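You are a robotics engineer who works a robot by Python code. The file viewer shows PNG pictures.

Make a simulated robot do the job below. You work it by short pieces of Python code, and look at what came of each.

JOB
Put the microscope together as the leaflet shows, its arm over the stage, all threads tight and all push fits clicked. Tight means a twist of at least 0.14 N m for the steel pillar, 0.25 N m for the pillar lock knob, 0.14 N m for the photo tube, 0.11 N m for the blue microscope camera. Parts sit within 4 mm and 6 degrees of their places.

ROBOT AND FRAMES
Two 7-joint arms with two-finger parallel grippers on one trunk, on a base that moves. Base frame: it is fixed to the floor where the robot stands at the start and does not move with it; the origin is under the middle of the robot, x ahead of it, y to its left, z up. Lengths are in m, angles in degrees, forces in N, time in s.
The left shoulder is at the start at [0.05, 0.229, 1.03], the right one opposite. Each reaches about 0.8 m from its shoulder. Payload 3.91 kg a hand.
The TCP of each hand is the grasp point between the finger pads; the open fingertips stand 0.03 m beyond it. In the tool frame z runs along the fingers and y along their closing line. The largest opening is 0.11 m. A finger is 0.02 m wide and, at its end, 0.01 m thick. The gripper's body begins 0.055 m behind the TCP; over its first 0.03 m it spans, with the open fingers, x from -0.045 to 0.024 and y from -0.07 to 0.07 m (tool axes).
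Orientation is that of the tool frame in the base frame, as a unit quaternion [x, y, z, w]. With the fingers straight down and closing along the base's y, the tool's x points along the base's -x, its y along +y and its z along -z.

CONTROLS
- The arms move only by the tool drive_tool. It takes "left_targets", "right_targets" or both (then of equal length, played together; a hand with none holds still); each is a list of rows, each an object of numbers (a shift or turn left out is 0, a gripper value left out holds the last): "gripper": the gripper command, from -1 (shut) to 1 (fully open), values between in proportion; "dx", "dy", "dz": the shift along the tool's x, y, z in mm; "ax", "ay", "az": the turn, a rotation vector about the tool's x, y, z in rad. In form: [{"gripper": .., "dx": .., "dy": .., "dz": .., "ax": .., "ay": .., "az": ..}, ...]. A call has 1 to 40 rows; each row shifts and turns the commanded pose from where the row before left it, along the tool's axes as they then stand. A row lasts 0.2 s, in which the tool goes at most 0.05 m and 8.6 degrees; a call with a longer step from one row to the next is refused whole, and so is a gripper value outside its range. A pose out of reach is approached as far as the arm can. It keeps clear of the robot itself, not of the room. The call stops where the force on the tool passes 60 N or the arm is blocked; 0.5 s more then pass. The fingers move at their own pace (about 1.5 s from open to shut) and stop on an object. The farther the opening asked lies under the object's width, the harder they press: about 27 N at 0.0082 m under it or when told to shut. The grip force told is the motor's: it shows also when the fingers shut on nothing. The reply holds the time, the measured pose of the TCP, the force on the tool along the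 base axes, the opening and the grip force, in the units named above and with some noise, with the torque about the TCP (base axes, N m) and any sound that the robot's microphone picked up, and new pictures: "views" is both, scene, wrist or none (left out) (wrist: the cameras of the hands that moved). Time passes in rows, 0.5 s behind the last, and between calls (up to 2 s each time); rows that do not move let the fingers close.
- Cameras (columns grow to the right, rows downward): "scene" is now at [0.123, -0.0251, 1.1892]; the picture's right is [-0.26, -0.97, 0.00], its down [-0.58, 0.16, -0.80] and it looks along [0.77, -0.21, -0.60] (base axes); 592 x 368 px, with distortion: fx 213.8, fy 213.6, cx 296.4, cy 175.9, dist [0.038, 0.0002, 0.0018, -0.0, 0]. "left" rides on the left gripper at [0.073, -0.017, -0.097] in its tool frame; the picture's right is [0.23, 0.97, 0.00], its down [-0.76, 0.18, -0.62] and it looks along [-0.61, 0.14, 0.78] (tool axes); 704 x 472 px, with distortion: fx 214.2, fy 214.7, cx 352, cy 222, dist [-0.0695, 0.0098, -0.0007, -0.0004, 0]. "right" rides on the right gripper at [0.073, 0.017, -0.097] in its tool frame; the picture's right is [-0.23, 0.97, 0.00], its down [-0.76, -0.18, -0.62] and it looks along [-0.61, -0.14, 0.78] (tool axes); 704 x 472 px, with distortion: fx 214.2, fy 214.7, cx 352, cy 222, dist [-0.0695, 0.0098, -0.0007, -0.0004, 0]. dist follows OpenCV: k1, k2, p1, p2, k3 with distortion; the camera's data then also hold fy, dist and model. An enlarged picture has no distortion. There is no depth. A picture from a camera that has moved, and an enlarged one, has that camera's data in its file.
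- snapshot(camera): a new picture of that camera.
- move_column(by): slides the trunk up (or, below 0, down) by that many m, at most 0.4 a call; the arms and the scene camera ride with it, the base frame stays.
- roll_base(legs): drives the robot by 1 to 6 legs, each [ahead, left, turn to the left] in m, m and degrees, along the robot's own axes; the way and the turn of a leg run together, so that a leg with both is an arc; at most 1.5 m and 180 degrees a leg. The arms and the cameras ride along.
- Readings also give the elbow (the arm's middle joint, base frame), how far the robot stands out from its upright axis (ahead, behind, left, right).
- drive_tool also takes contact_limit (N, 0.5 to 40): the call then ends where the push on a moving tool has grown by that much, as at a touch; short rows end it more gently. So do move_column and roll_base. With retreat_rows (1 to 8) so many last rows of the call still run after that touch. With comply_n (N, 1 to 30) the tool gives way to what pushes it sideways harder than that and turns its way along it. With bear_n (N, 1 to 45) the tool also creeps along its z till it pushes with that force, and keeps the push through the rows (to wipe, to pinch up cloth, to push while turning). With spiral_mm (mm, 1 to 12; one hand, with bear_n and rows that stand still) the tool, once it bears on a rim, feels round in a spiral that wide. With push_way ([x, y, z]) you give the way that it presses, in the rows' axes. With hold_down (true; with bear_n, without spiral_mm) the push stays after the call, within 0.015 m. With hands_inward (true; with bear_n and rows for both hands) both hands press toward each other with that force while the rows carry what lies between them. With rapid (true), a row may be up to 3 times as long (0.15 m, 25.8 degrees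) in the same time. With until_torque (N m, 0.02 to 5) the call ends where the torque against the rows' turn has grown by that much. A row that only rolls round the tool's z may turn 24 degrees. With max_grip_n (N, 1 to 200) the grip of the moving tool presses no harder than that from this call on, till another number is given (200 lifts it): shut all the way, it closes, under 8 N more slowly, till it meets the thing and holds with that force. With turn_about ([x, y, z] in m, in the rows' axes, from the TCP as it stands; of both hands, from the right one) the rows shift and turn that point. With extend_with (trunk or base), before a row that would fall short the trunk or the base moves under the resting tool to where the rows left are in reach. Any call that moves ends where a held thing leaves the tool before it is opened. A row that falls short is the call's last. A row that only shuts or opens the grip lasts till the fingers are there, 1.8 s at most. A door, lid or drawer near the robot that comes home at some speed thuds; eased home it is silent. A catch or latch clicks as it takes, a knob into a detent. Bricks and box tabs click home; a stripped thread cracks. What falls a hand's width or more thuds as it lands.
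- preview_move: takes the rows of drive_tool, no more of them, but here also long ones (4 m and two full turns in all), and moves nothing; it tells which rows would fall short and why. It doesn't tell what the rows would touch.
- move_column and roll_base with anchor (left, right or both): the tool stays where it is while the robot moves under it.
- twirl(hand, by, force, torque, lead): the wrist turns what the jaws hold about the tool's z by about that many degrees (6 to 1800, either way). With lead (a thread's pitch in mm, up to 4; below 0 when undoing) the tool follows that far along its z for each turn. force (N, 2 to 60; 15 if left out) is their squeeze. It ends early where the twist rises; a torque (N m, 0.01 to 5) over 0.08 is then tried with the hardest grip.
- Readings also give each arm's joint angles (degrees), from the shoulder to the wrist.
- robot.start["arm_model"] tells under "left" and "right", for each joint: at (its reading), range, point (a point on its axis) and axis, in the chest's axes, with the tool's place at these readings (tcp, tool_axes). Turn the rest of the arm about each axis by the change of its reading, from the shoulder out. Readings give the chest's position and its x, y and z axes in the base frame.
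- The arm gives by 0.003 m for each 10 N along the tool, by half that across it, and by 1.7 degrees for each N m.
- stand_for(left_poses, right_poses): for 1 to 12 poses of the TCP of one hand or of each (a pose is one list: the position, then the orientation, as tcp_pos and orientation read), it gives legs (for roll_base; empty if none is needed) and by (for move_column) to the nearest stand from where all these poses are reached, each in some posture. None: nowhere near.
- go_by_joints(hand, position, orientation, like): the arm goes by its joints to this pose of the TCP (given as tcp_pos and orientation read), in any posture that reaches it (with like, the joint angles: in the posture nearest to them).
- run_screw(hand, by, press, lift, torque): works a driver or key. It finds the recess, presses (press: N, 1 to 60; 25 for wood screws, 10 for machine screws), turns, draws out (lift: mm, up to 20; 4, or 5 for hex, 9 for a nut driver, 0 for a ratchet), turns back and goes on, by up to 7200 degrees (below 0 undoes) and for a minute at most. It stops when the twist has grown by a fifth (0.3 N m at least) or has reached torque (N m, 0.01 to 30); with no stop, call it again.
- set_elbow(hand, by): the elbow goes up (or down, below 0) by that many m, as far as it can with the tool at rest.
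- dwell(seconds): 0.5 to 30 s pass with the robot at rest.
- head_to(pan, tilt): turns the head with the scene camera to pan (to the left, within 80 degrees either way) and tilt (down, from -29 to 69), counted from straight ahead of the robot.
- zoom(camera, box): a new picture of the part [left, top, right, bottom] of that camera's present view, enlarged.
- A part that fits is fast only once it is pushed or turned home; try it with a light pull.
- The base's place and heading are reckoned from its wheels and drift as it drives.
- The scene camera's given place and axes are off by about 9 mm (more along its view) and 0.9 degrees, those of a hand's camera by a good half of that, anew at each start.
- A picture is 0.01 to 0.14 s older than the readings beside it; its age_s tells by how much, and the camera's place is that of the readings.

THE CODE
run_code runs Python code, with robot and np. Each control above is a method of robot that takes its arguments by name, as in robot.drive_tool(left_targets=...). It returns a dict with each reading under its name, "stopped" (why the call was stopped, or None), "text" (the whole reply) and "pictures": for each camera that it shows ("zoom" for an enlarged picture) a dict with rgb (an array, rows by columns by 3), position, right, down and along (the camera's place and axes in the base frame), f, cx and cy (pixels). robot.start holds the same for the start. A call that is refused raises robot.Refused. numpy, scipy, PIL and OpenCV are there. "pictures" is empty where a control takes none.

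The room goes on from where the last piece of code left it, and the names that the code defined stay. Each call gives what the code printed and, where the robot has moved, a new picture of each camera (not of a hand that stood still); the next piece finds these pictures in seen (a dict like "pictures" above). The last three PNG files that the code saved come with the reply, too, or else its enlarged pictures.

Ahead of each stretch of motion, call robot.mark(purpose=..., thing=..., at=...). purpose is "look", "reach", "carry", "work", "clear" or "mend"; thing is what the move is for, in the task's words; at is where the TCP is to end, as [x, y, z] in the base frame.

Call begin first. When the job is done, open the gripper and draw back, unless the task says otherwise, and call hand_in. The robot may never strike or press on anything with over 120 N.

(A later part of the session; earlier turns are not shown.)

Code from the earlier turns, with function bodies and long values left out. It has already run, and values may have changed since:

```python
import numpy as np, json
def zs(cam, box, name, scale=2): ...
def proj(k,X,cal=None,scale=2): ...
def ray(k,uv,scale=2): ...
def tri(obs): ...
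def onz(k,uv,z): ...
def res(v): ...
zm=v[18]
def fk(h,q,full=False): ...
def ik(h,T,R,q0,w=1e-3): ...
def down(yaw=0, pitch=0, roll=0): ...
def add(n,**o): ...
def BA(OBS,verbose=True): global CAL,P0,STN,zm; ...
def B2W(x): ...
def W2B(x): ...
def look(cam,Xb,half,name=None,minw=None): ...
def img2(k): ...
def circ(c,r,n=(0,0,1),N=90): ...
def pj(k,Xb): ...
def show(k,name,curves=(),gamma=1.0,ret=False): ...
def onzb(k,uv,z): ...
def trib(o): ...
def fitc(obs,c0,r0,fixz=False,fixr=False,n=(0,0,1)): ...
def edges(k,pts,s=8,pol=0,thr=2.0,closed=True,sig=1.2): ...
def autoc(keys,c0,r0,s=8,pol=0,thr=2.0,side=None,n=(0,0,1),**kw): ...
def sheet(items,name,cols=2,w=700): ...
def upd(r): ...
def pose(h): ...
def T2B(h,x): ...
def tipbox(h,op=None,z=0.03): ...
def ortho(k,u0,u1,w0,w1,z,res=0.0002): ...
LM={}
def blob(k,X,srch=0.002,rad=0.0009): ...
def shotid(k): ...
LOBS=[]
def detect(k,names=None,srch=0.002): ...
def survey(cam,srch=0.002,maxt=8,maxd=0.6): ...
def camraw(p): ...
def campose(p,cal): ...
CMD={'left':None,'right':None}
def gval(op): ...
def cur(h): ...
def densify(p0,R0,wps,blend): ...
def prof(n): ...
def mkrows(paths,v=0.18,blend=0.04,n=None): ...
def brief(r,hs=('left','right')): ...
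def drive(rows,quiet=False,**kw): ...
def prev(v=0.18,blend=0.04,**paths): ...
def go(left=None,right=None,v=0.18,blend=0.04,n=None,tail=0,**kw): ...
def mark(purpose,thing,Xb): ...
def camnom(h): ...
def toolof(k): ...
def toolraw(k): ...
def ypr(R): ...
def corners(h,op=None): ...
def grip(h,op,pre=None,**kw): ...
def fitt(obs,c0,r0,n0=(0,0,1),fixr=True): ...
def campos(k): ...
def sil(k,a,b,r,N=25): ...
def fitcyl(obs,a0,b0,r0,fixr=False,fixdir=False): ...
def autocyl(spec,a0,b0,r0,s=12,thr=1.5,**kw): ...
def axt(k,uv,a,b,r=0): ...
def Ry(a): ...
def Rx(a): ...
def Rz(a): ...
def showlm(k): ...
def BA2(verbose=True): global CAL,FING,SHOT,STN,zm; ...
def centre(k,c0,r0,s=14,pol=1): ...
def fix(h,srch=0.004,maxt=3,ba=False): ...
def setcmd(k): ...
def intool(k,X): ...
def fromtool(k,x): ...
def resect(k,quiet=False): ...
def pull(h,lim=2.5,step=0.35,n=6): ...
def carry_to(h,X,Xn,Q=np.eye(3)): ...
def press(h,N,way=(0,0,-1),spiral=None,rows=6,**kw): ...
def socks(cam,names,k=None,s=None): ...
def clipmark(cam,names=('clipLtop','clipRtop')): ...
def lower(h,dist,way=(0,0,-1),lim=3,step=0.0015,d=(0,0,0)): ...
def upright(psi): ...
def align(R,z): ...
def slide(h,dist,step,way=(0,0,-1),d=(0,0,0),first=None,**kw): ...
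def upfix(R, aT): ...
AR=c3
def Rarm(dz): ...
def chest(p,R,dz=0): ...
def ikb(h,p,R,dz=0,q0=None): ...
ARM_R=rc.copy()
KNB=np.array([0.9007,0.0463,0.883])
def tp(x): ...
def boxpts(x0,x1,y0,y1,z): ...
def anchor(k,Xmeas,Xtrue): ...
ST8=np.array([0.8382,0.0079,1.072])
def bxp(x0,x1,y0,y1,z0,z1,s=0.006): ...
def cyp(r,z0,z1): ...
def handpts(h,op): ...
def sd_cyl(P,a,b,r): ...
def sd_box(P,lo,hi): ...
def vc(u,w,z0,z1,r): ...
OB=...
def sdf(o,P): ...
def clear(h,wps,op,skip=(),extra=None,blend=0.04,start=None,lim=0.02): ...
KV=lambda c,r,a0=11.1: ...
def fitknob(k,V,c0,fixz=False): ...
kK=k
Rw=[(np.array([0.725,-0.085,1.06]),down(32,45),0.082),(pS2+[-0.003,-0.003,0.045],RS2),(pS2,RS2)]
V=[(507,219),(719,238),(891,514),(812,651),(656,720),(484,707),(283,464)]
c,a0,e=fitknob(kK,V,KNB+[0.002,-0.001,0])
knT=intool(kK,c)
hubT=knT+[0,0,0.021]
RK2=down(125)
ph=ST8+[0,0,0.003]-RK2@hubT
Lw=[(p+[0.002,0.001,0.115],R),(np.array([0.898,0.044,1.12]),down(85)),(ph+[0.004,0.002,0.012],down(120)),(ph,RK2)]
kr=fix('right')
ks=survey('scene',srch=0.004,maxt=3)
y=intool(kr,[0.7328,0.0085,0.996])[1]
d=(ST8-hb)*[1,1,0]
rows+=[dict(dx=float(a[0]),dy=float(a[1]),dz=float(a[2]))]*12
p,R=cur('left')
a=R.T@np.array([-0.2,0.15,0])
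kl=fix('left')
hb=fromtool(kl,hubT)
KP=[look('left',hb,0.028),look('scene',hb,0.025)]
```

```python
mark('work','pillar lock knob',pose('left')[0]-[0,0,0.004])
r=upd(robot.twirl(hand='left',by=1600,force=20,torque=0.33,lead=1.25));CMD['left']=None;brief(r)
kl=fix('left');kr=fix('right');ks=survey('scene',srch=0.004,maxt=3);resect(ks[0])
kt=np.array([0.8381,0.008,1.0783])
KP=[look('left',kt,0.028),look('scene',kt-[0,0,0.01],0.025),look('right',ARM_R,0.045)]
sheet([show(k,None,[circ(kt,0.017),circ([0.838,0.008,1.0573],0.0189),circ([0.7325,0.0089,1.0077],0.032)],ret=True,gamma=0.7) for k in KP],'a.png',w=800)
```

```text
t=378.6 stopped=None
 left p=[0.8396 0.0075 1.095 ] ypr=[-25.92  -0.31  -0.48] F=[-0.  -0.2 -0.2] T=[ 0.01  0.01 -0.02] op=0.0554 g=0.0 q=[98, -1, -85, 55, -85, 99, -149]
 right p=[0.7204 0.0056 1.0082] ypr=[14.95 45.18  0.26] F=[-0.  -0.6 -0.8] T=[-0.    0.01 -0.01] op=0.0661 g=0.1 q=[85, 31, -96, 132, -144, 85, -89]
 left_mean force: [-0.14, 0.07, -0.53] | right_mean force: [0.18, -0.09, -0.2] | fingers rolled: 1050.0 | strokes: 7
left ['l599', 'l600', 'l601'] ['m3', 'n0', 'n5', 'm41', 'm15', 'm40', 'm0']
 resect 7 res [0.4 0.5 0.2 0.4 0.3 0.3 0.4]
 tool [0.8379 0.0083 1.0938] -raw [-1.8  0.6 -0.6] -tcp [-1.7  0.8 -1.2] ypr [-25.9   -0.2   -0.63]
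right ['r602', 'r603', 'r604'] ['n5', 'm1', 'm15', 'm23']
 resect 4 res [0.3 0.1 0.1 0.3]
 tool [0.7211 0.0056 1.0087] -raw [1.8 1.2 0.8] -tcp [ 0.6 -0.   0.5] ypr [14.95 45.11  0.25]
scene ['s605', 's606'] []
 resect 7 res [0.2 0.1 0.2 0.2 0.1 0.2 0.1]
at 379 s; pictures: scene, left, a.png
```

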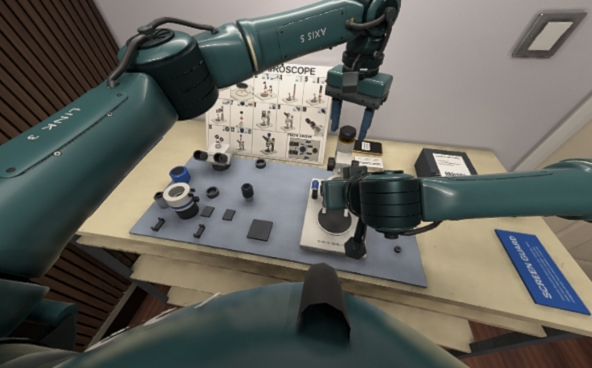

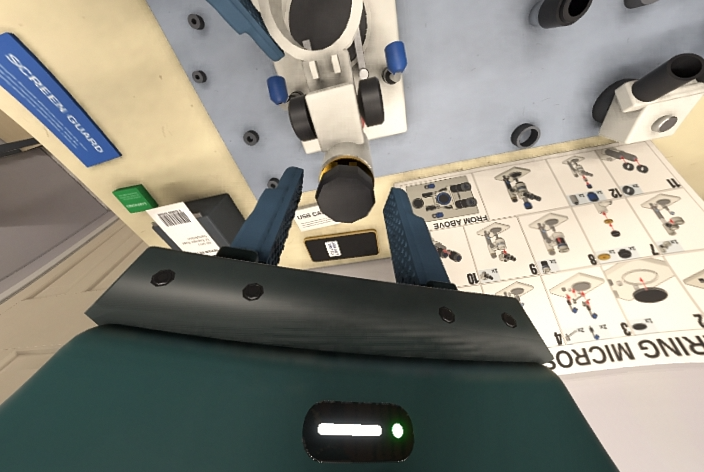

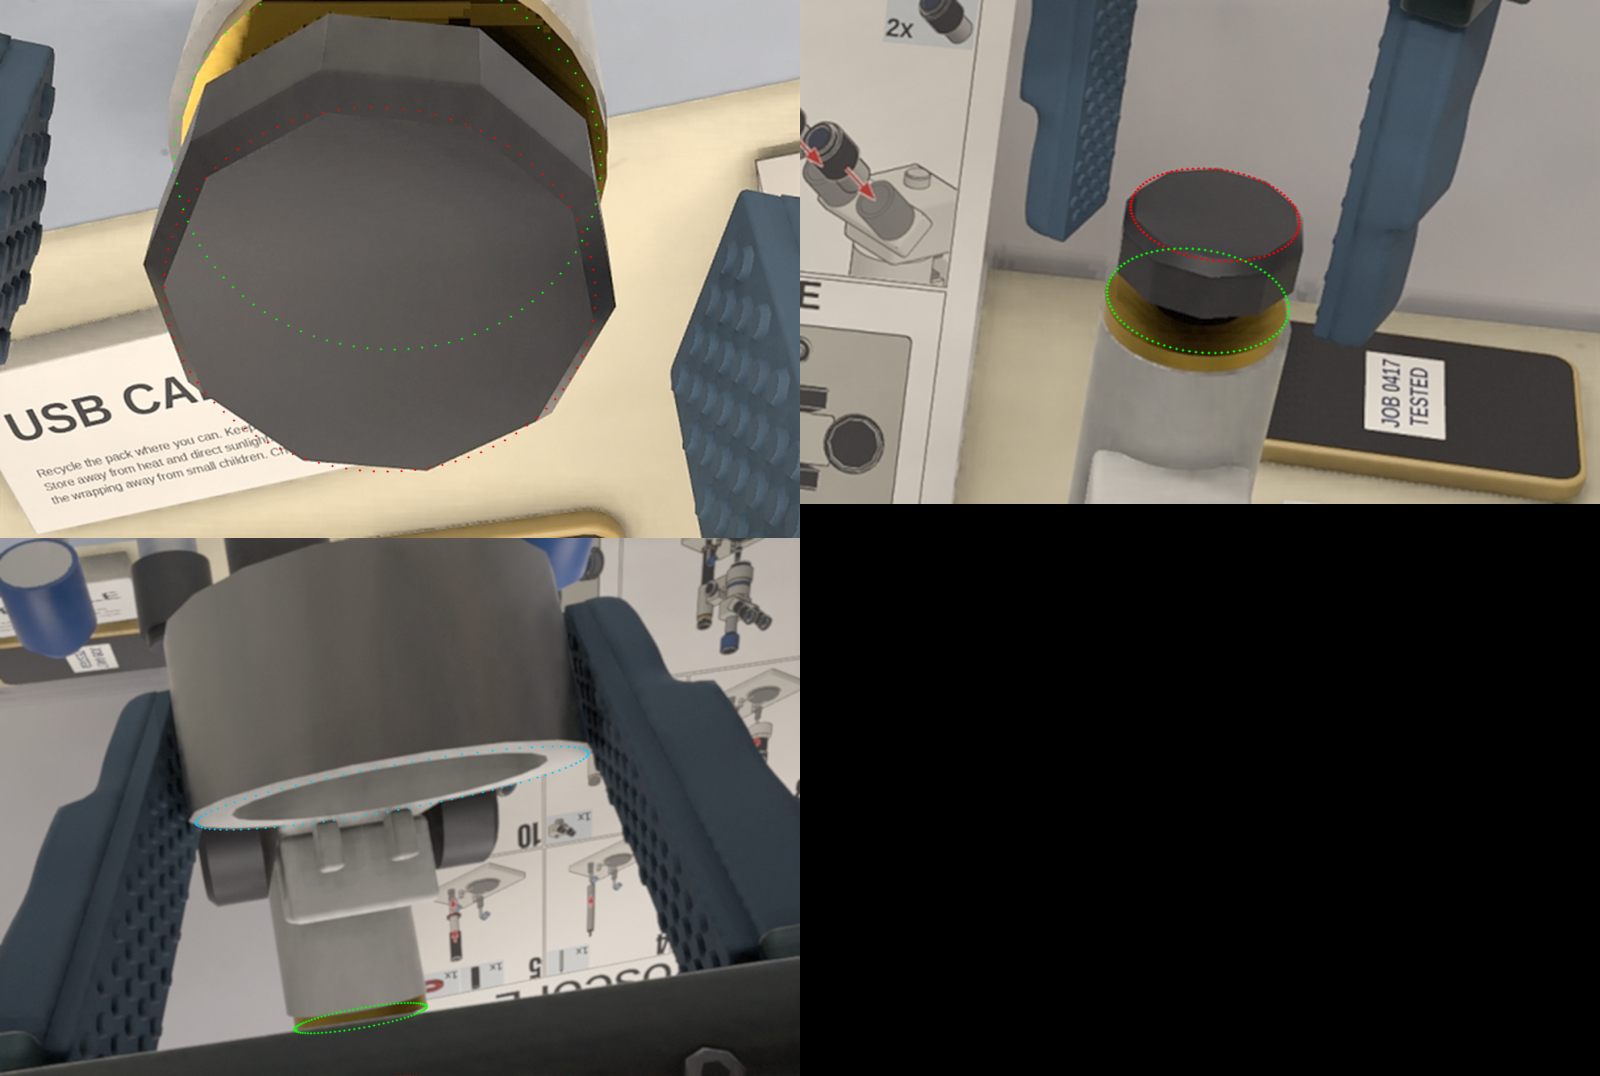

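```python
r=upd(robot.twirl(hand='left',by=720,force=20,torque=0.33,lead=1.25));CMD['left']=None;brief(r)
kl=fix('left');kr=fix('right');ks=survey('scene',srch=0.004,maxt=3);resect(ks[0])
KP=[look('left',kt,0.028),look('scene',kt-[0,0,0.01],0.025),look('right',ARM_R,0.045)]
sheet([show(k,None,[circ(kt,0.017),circ([0.838,0.008,1.0573],0.0189),circ([0.7325,0.0089,1.0077],0.032)],ret=True,gamma=0.7) for k in KP],'a.png',w=800)
```

```text
t=422.7 stopped=the twist at the wrist rose to the torque asked for
 left p=[0.8393 0.0075 1.0925] ypr=[83.18 -0.31  1.18] F=[ 0.6 -0.2  0.2] T=[0.01 0.   0.03] op=0.0554 g=0.1 q=[99, -2, -86, 54, -84, 98, -41]
 right p=[0.7204 0.0057 1.0082] ypr=[14.95 45.18  0.26] F=[ 0.1 -0.2 -0.4] T=[ 0.01 -0.02  0.02] op=0.0661 g=0.1 q=[85, 31, -96, 132, -144, 85, -89]
 left_mean force: [0.27, -0.07, 0.21] | right_mean force: [-0.05, 0.05, -0.34] | fingers rolled: 439.0 | strokes: 5 | stopped: the twist at the wrist rose to the torque asked for
left ['l610', 'l611', 'l612'] ['n2', 'n5', 'm41', 'm0', 'm3']
 resect 5 res [0.1 0.2 0.3 0.1 0.1]
 tool [0.8384 0.0072 1.091 ] -raw [-0.8 -0.9 -0.6] -tcp [-1.  -0.2 -1.5] ypr [83.18 -0.39  1.33]
right ['r613', 'r614', 'r615'] ['n5', 'm1', 'm15', 'm23']
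 resect 4 res [0.4 0.1 0.1 0.3]
 tool [0.721  0.0057 1.0088] -raw [1.8 1.2 0.7] -tcp [ 0.6 -0.1  0.6] ypr [14.95 45.12  0.24]
scene ['s616', 's617'] []
 resect 7 res [0.2 0.1 0.2 0.2 0.1 0.2 0.1]
at 423 s; pictures: scene, left, a.png
```

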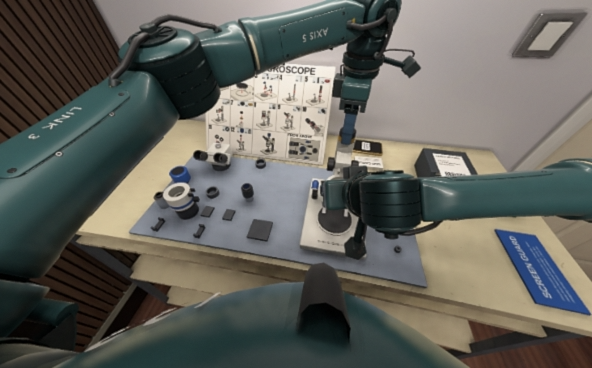

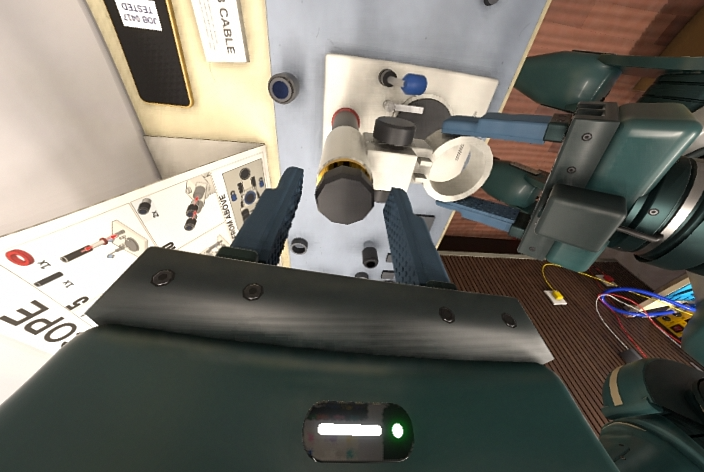

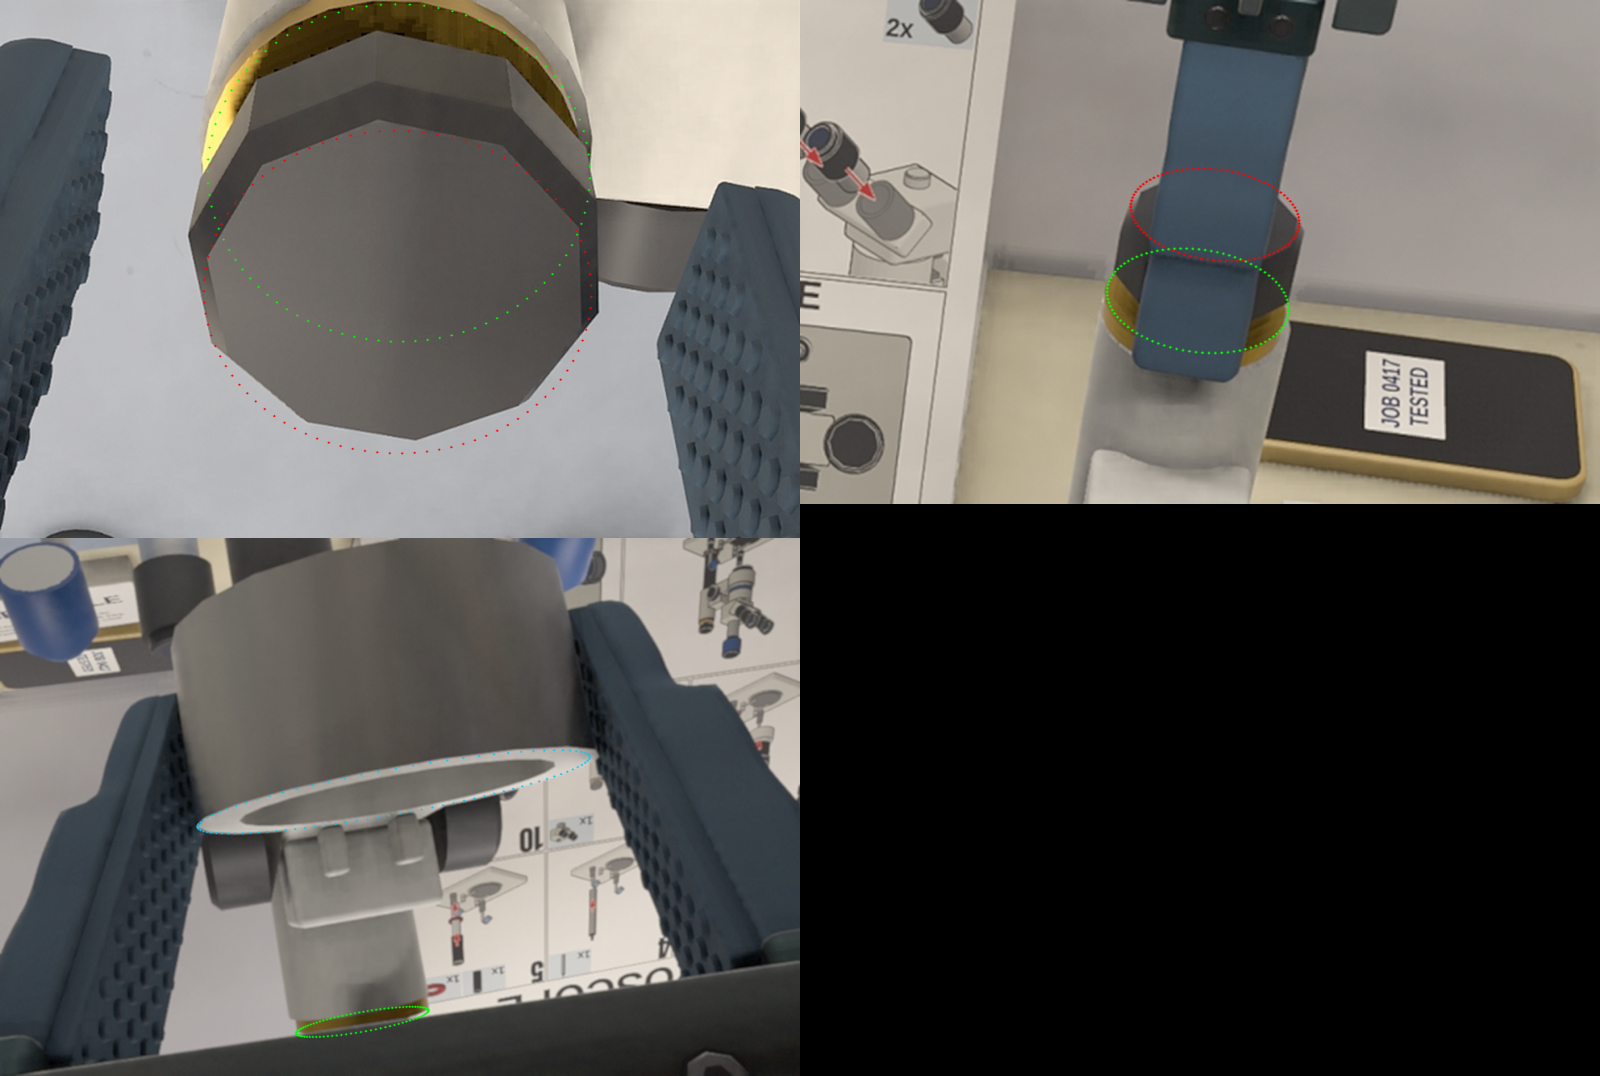

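```python
OB.pop('knob');OB['stud']=vc(.838,.008,1.057,1.077,.019)
kR=look('left',ARM_R+[0.012,0,0],0.035)
c1,r1,e,o=autoc([kR,KP[2]],ARM_R+[0,0.001,0],0.026,s=14,fixr=True);print('ring',c1,r1,e);ARM_R=c1
show('l335','a.png',gamma=0.8);show('l566','b.png',gamma=0.8);show('r403','c.png',gamma=0.7)
```

```text
ring [0.7337 0.0097 1.0075] 0.02600008806076699 0.08796660693028459
at 423 s; pictures: a.png, b.png, c.png
```

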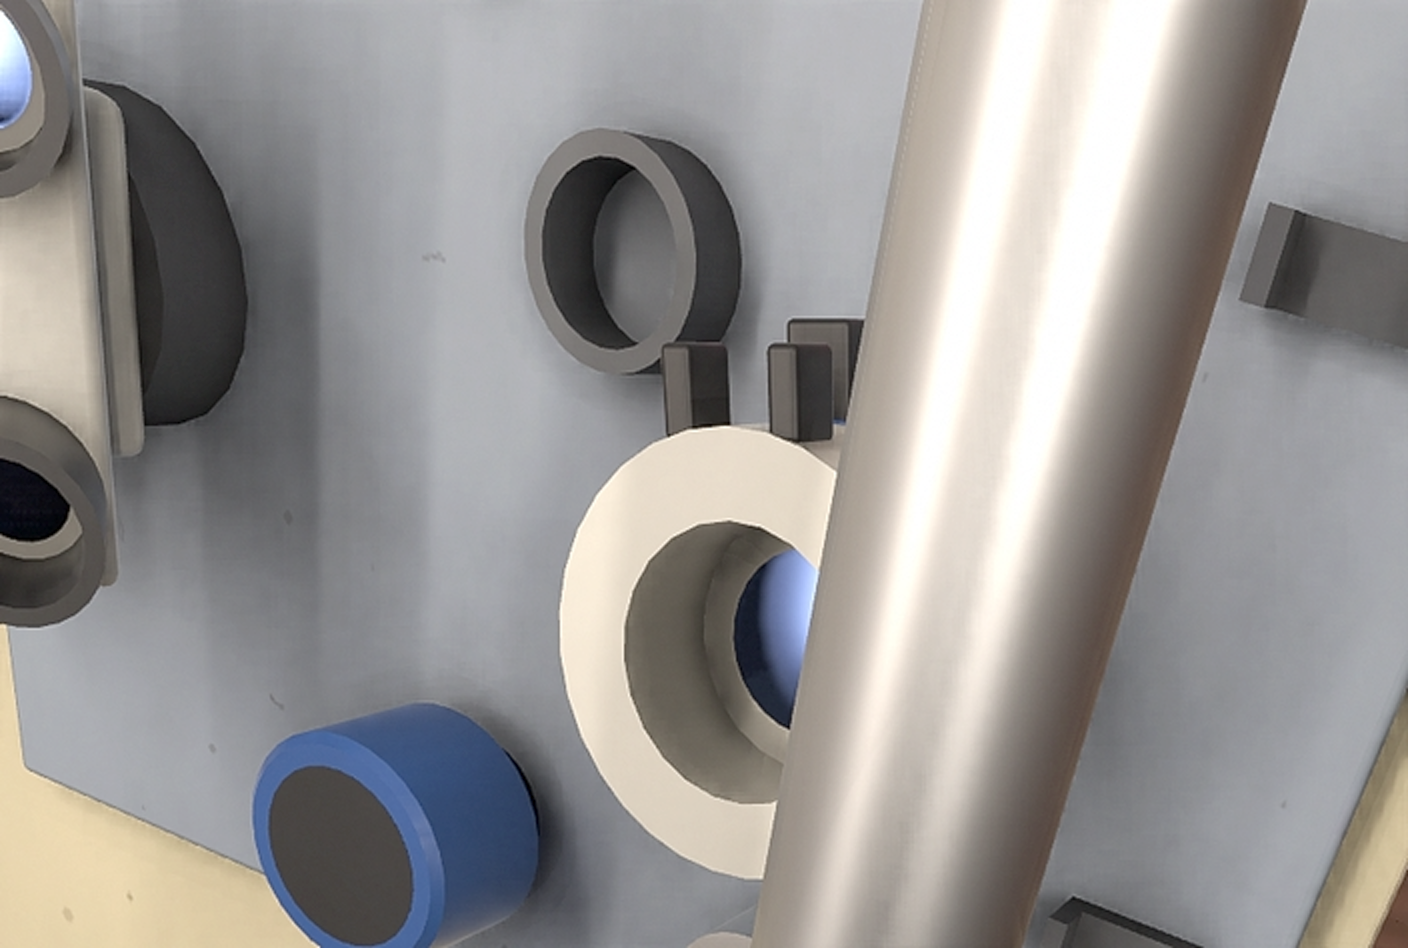

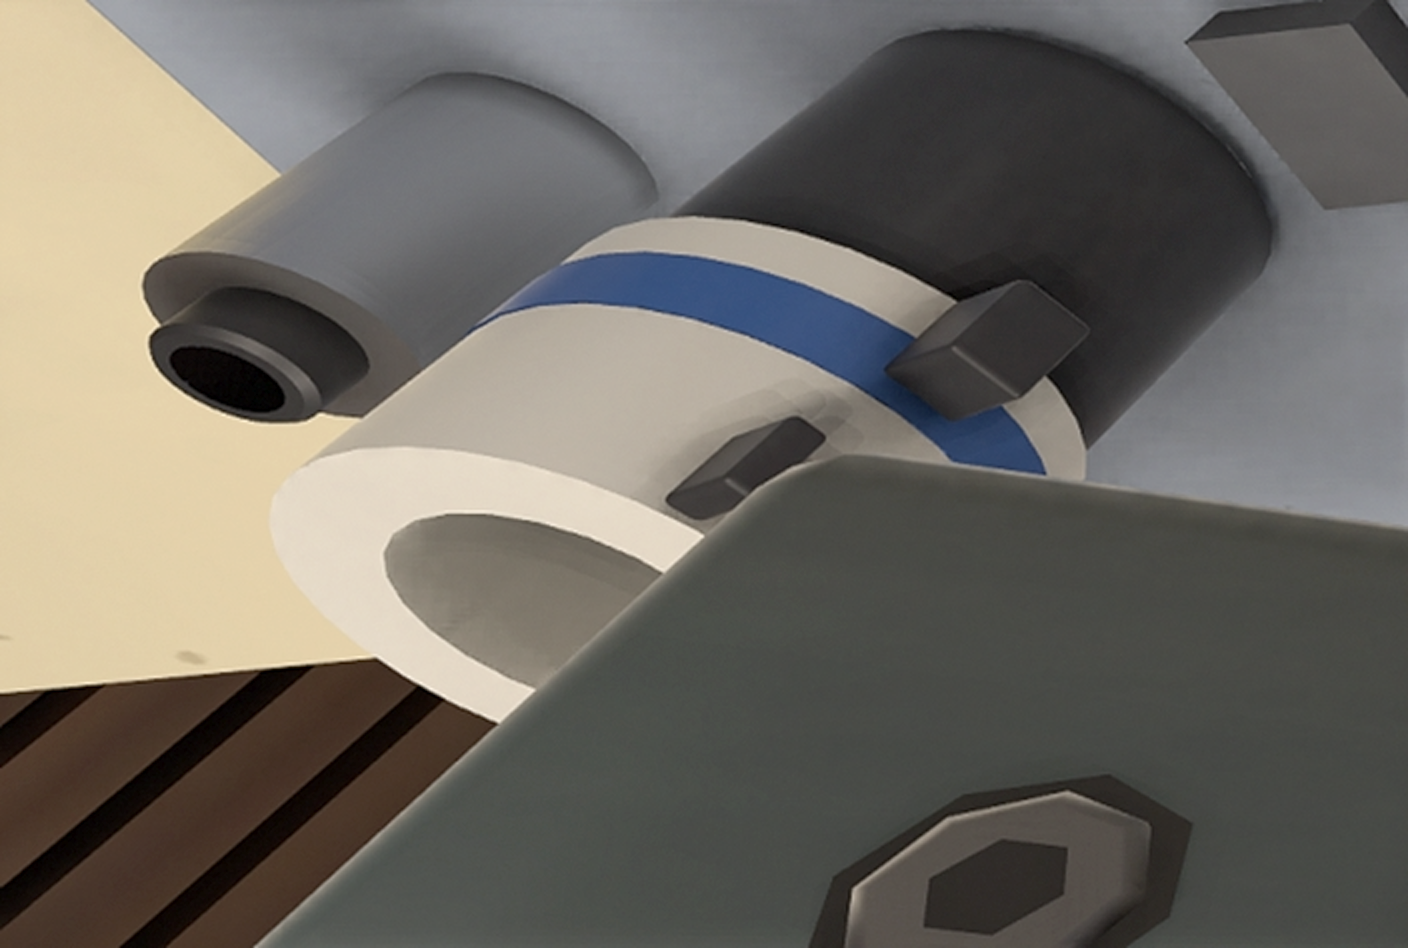

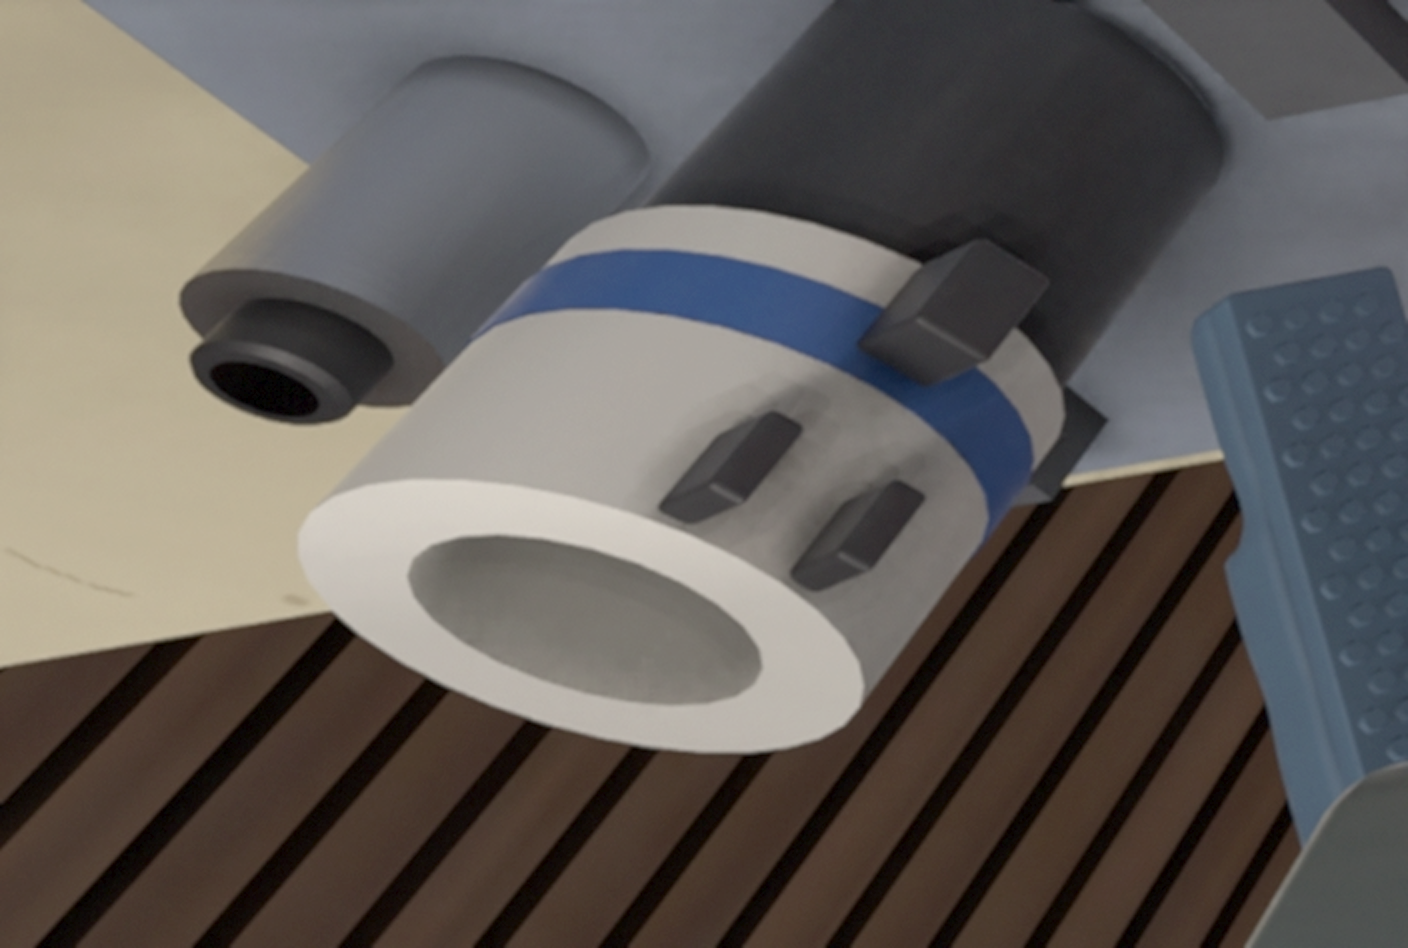

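```python
ZB=np.array([0.699,0.393,0.948])
c1,r1,e,o=autoc(['l335','r403','l566'],ZB,0.018,s=14);print('bore',c1,r1,e)
c2,r2,e,o=autoc(['l335','r403'],c1,0.029,s=14,fixz=True);print('outer',c2,r2,e);ZB=c1
c3,r3,e,o=autoc(['l566','l543'],ZB*[1,1,0]+[0,0,zm],0.025,s=14,side={'*':'near'},fixz=True);print('foot',c3,r3,e)
for n,o in {'lug top +u':{'l566':(954,346),'r403':(921,319),'l539':(1083,398)},'lug top -u':{'l566':(1016,398),'r403':(982,364),'l539':(1015,458)},'lug bot +u':{'l566':(1022,280),'r403':(979,239),'l539':(1276,280)},
 'rib top +u':{'l566':(733,483),'r403':(717,485),'l539':(462,690),'l335':(662,344)},'rib bot +u':{'l566':(795,417),'r403':(773,411),'l539':(746,522)}}.items():
    X,e=trib(o);print(n,np.round((X-ZB)*1000,1),np.round(e*1000,1))
def wbox(c,yaw,x0,x1,y0,y1,z0,z1,n=8):
    Q=Rz(yaw);E=[]
    C=lambda x,y,z:c+Q@np.array([x,y,z])
    for z in (z0,z1): E+=[(C(x0,y0,z),C(x1,y0,z)),(C(x1,y0,z),C(x1,y1,z)),(C(x1,y1,z),C(x0,y1,z)),(C(x0,y1,z),C(x0,y0,z))]
    for x in (x0,x1):
        for y in (y0,y1): E.append((C(x,y,z0),C(x,y,z1)))
    return np.vstack([np.linspace(a,b,n) for a,b in E])
show(kR,'a.png',[circ(ARM_R,0.026)],gamma=0.9)
for n,uv in {'r1 in':(425,372),'r1 out':(600,405),'r2':(437,615),'r2b':(603,640)}.items(): pass
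show('l519' if False else 'l490','b.png')
```

```text
bore [0.6991 0.3932 0.9469] 0.01809060948195509 0.18339409646638188
outer [0.6991 0.3931 0.9469] 0.028898974425608202 0.1584037888606314
foot [0.6988 0.3931 0.8621] 0.025510113138242748 0.30911562882424287
lug top +u [ 13.8 -38.5 -27.4] [0.2 0.1 0.2]
lug top -u [  5.3 -40.5 -27. ] [0.2 0.3 0.6]
lug bot +u [ 14.4 -38.6 -39.3] [0.3 0.1 0.3]
rib top +u [ 17.7 -34.6  -1.4] [0.4 0.1 0.3 0.2]
rib bot +u [ 18.3 -34.5 -11.5] [0.4 0.1 0.4]
at 423 s; pictures: a.png, b.png
```

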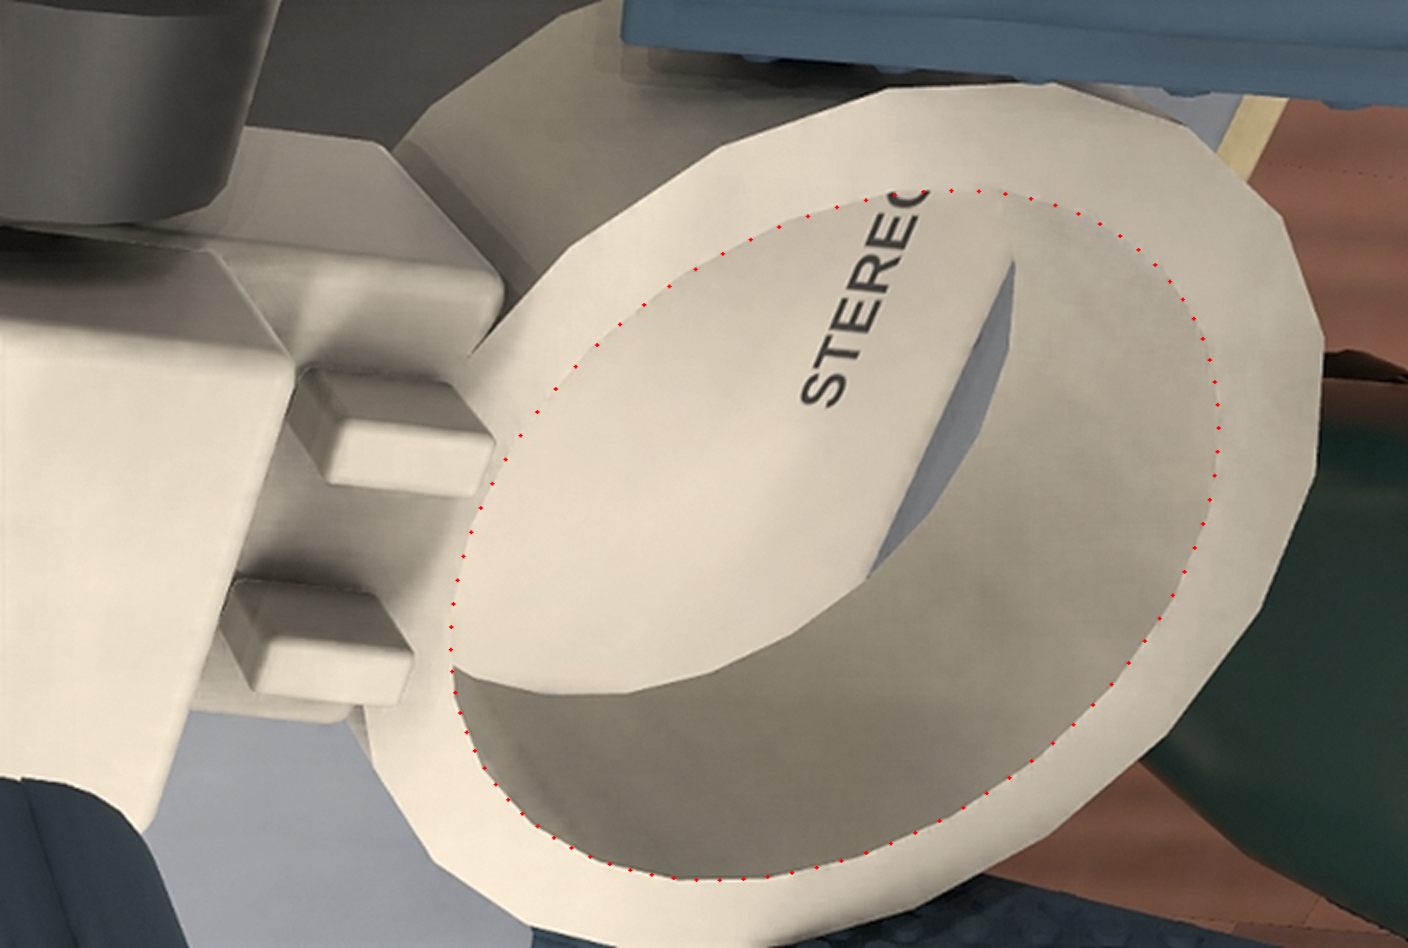

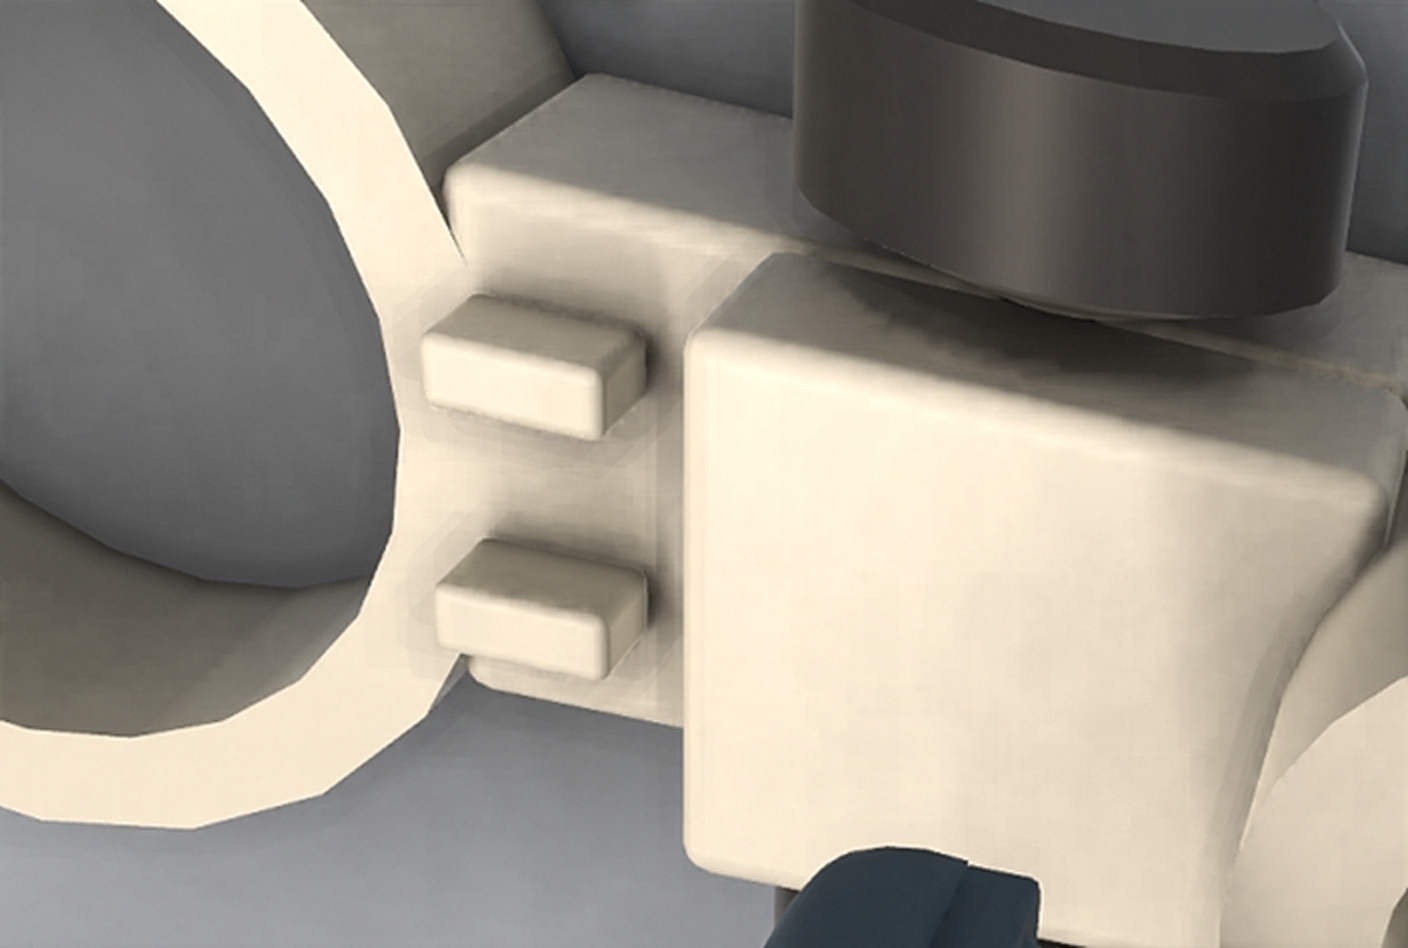

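```python
ZB=np.array([0.6991,0.3932,0.947]);AZ=np.degrees(np.arctan2(0.008-ARM_R[1],0.838-ARM_R[0]));print(AZ)
def ribs(c,az): return np.vstack([wbox(c,az,0.031,0.042,0.0052,0.0092,0,0.008),wbox(c,az,0.031,0.042,-0.0092,-0.0052,0,0.008)])
def lugs(c,az): return np.vstack([wbox(c,az,0.028,0.0407,-0.0045,0.0045,-0.0395,-0.0272),wbox(c,az,0.028,0.0378,0.0055,0.009,-0.0115,-0.0012),wbox(c,az,0.028,0.0378,-0.009,-0.0055,-0.0115,-0.0012)])
sheet([show(kR,None,[ribs(ARM_R,AZ)],ret=True),show('l490',None,[ribs(AR,165)],ret=True),show('r403',None,[lugs(ZB,-76.3)],ret=True,gamma=0.7),show('l539',None,[lugs(ZB,-76.3)],ret=True,gamma=0.7)],'a.png',w=900)
E2=np.array([0.910,-0.029,0.919])
c1,r1,e,o=autoc(['r398','l525','l562'],E2,0.008,s=16);print('e2 lens',c1,r1,e);E2=c1
sheet([show(k,None,[circ(E2,r1),circ(E2-[0,0,0.001],0.012),circ(E2-[0,0,0.007],0.0145),circ(E2-[0,0,0.034],0.0145),circ(E2*[1,1,0]+[0,0,zm],0.0115)],ret=True,gamma=0.7) for k in ['r398','l525','l562',look('scene',E2-[0,0,0.02],0.03)]],'b.png',w=800)
CMD['left']=toolof(kl);CMD['right']=toolof(kr)
p,R=cur('left');RZ=down(103.7);pZ=ZB+[0,0,0.0]
Lw=[(p+[0.003,0.045,0.022],down(84)),(np.array([0.74,0.30,1.08]),down(98),0.074),(pZ+[0,0,0.06],RZ),(pZ+[0,0,0.02],RZ)]
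p,R=cur('right');RE=down(-62);pE=E2*[1,1,0]+[0,0,0.9165]
Rw=[(p+[-0.006,-0.002,0.05],R,0.078),(np.array([0.78,-0.10,1.075]),down(-10,25)),(np.array([0.905,-0.05,1.05]),down(-58,2),0.044),(pE+[0.002,-0.002,0.07],RE),(pE+[0,0,0.02],RE)]
prev(left=Lw,right=Rw);clear('left',Lw+[(pZ,RZ)],0.074);clear('right',Rw[:2],0.078);clear('right',Rw[2:]+[(pE,RE)],0.046,start=Rw[1][:2])
```

```text
-0.9580753724745342
e2 lens [ 0.9124 -0.0286  0.918 ] 0.008958207850837611 0.06923865717803844
20 every row is in reach
 clear: finger-zoom 7.9@0.99, finger-stud 17.4@0.02, finger-tube 17.6@0.00
 clear: finger-aring 6.5@0.00, finger-neck 17.3@0.00, finger-block 19.4@0.71
 clear: finger-e2 6.1@0.93, finger-base 12.8@1.00, wrist-stud 15.9@1.00
at 423 s; pictures: scene, a.png, b.png
```

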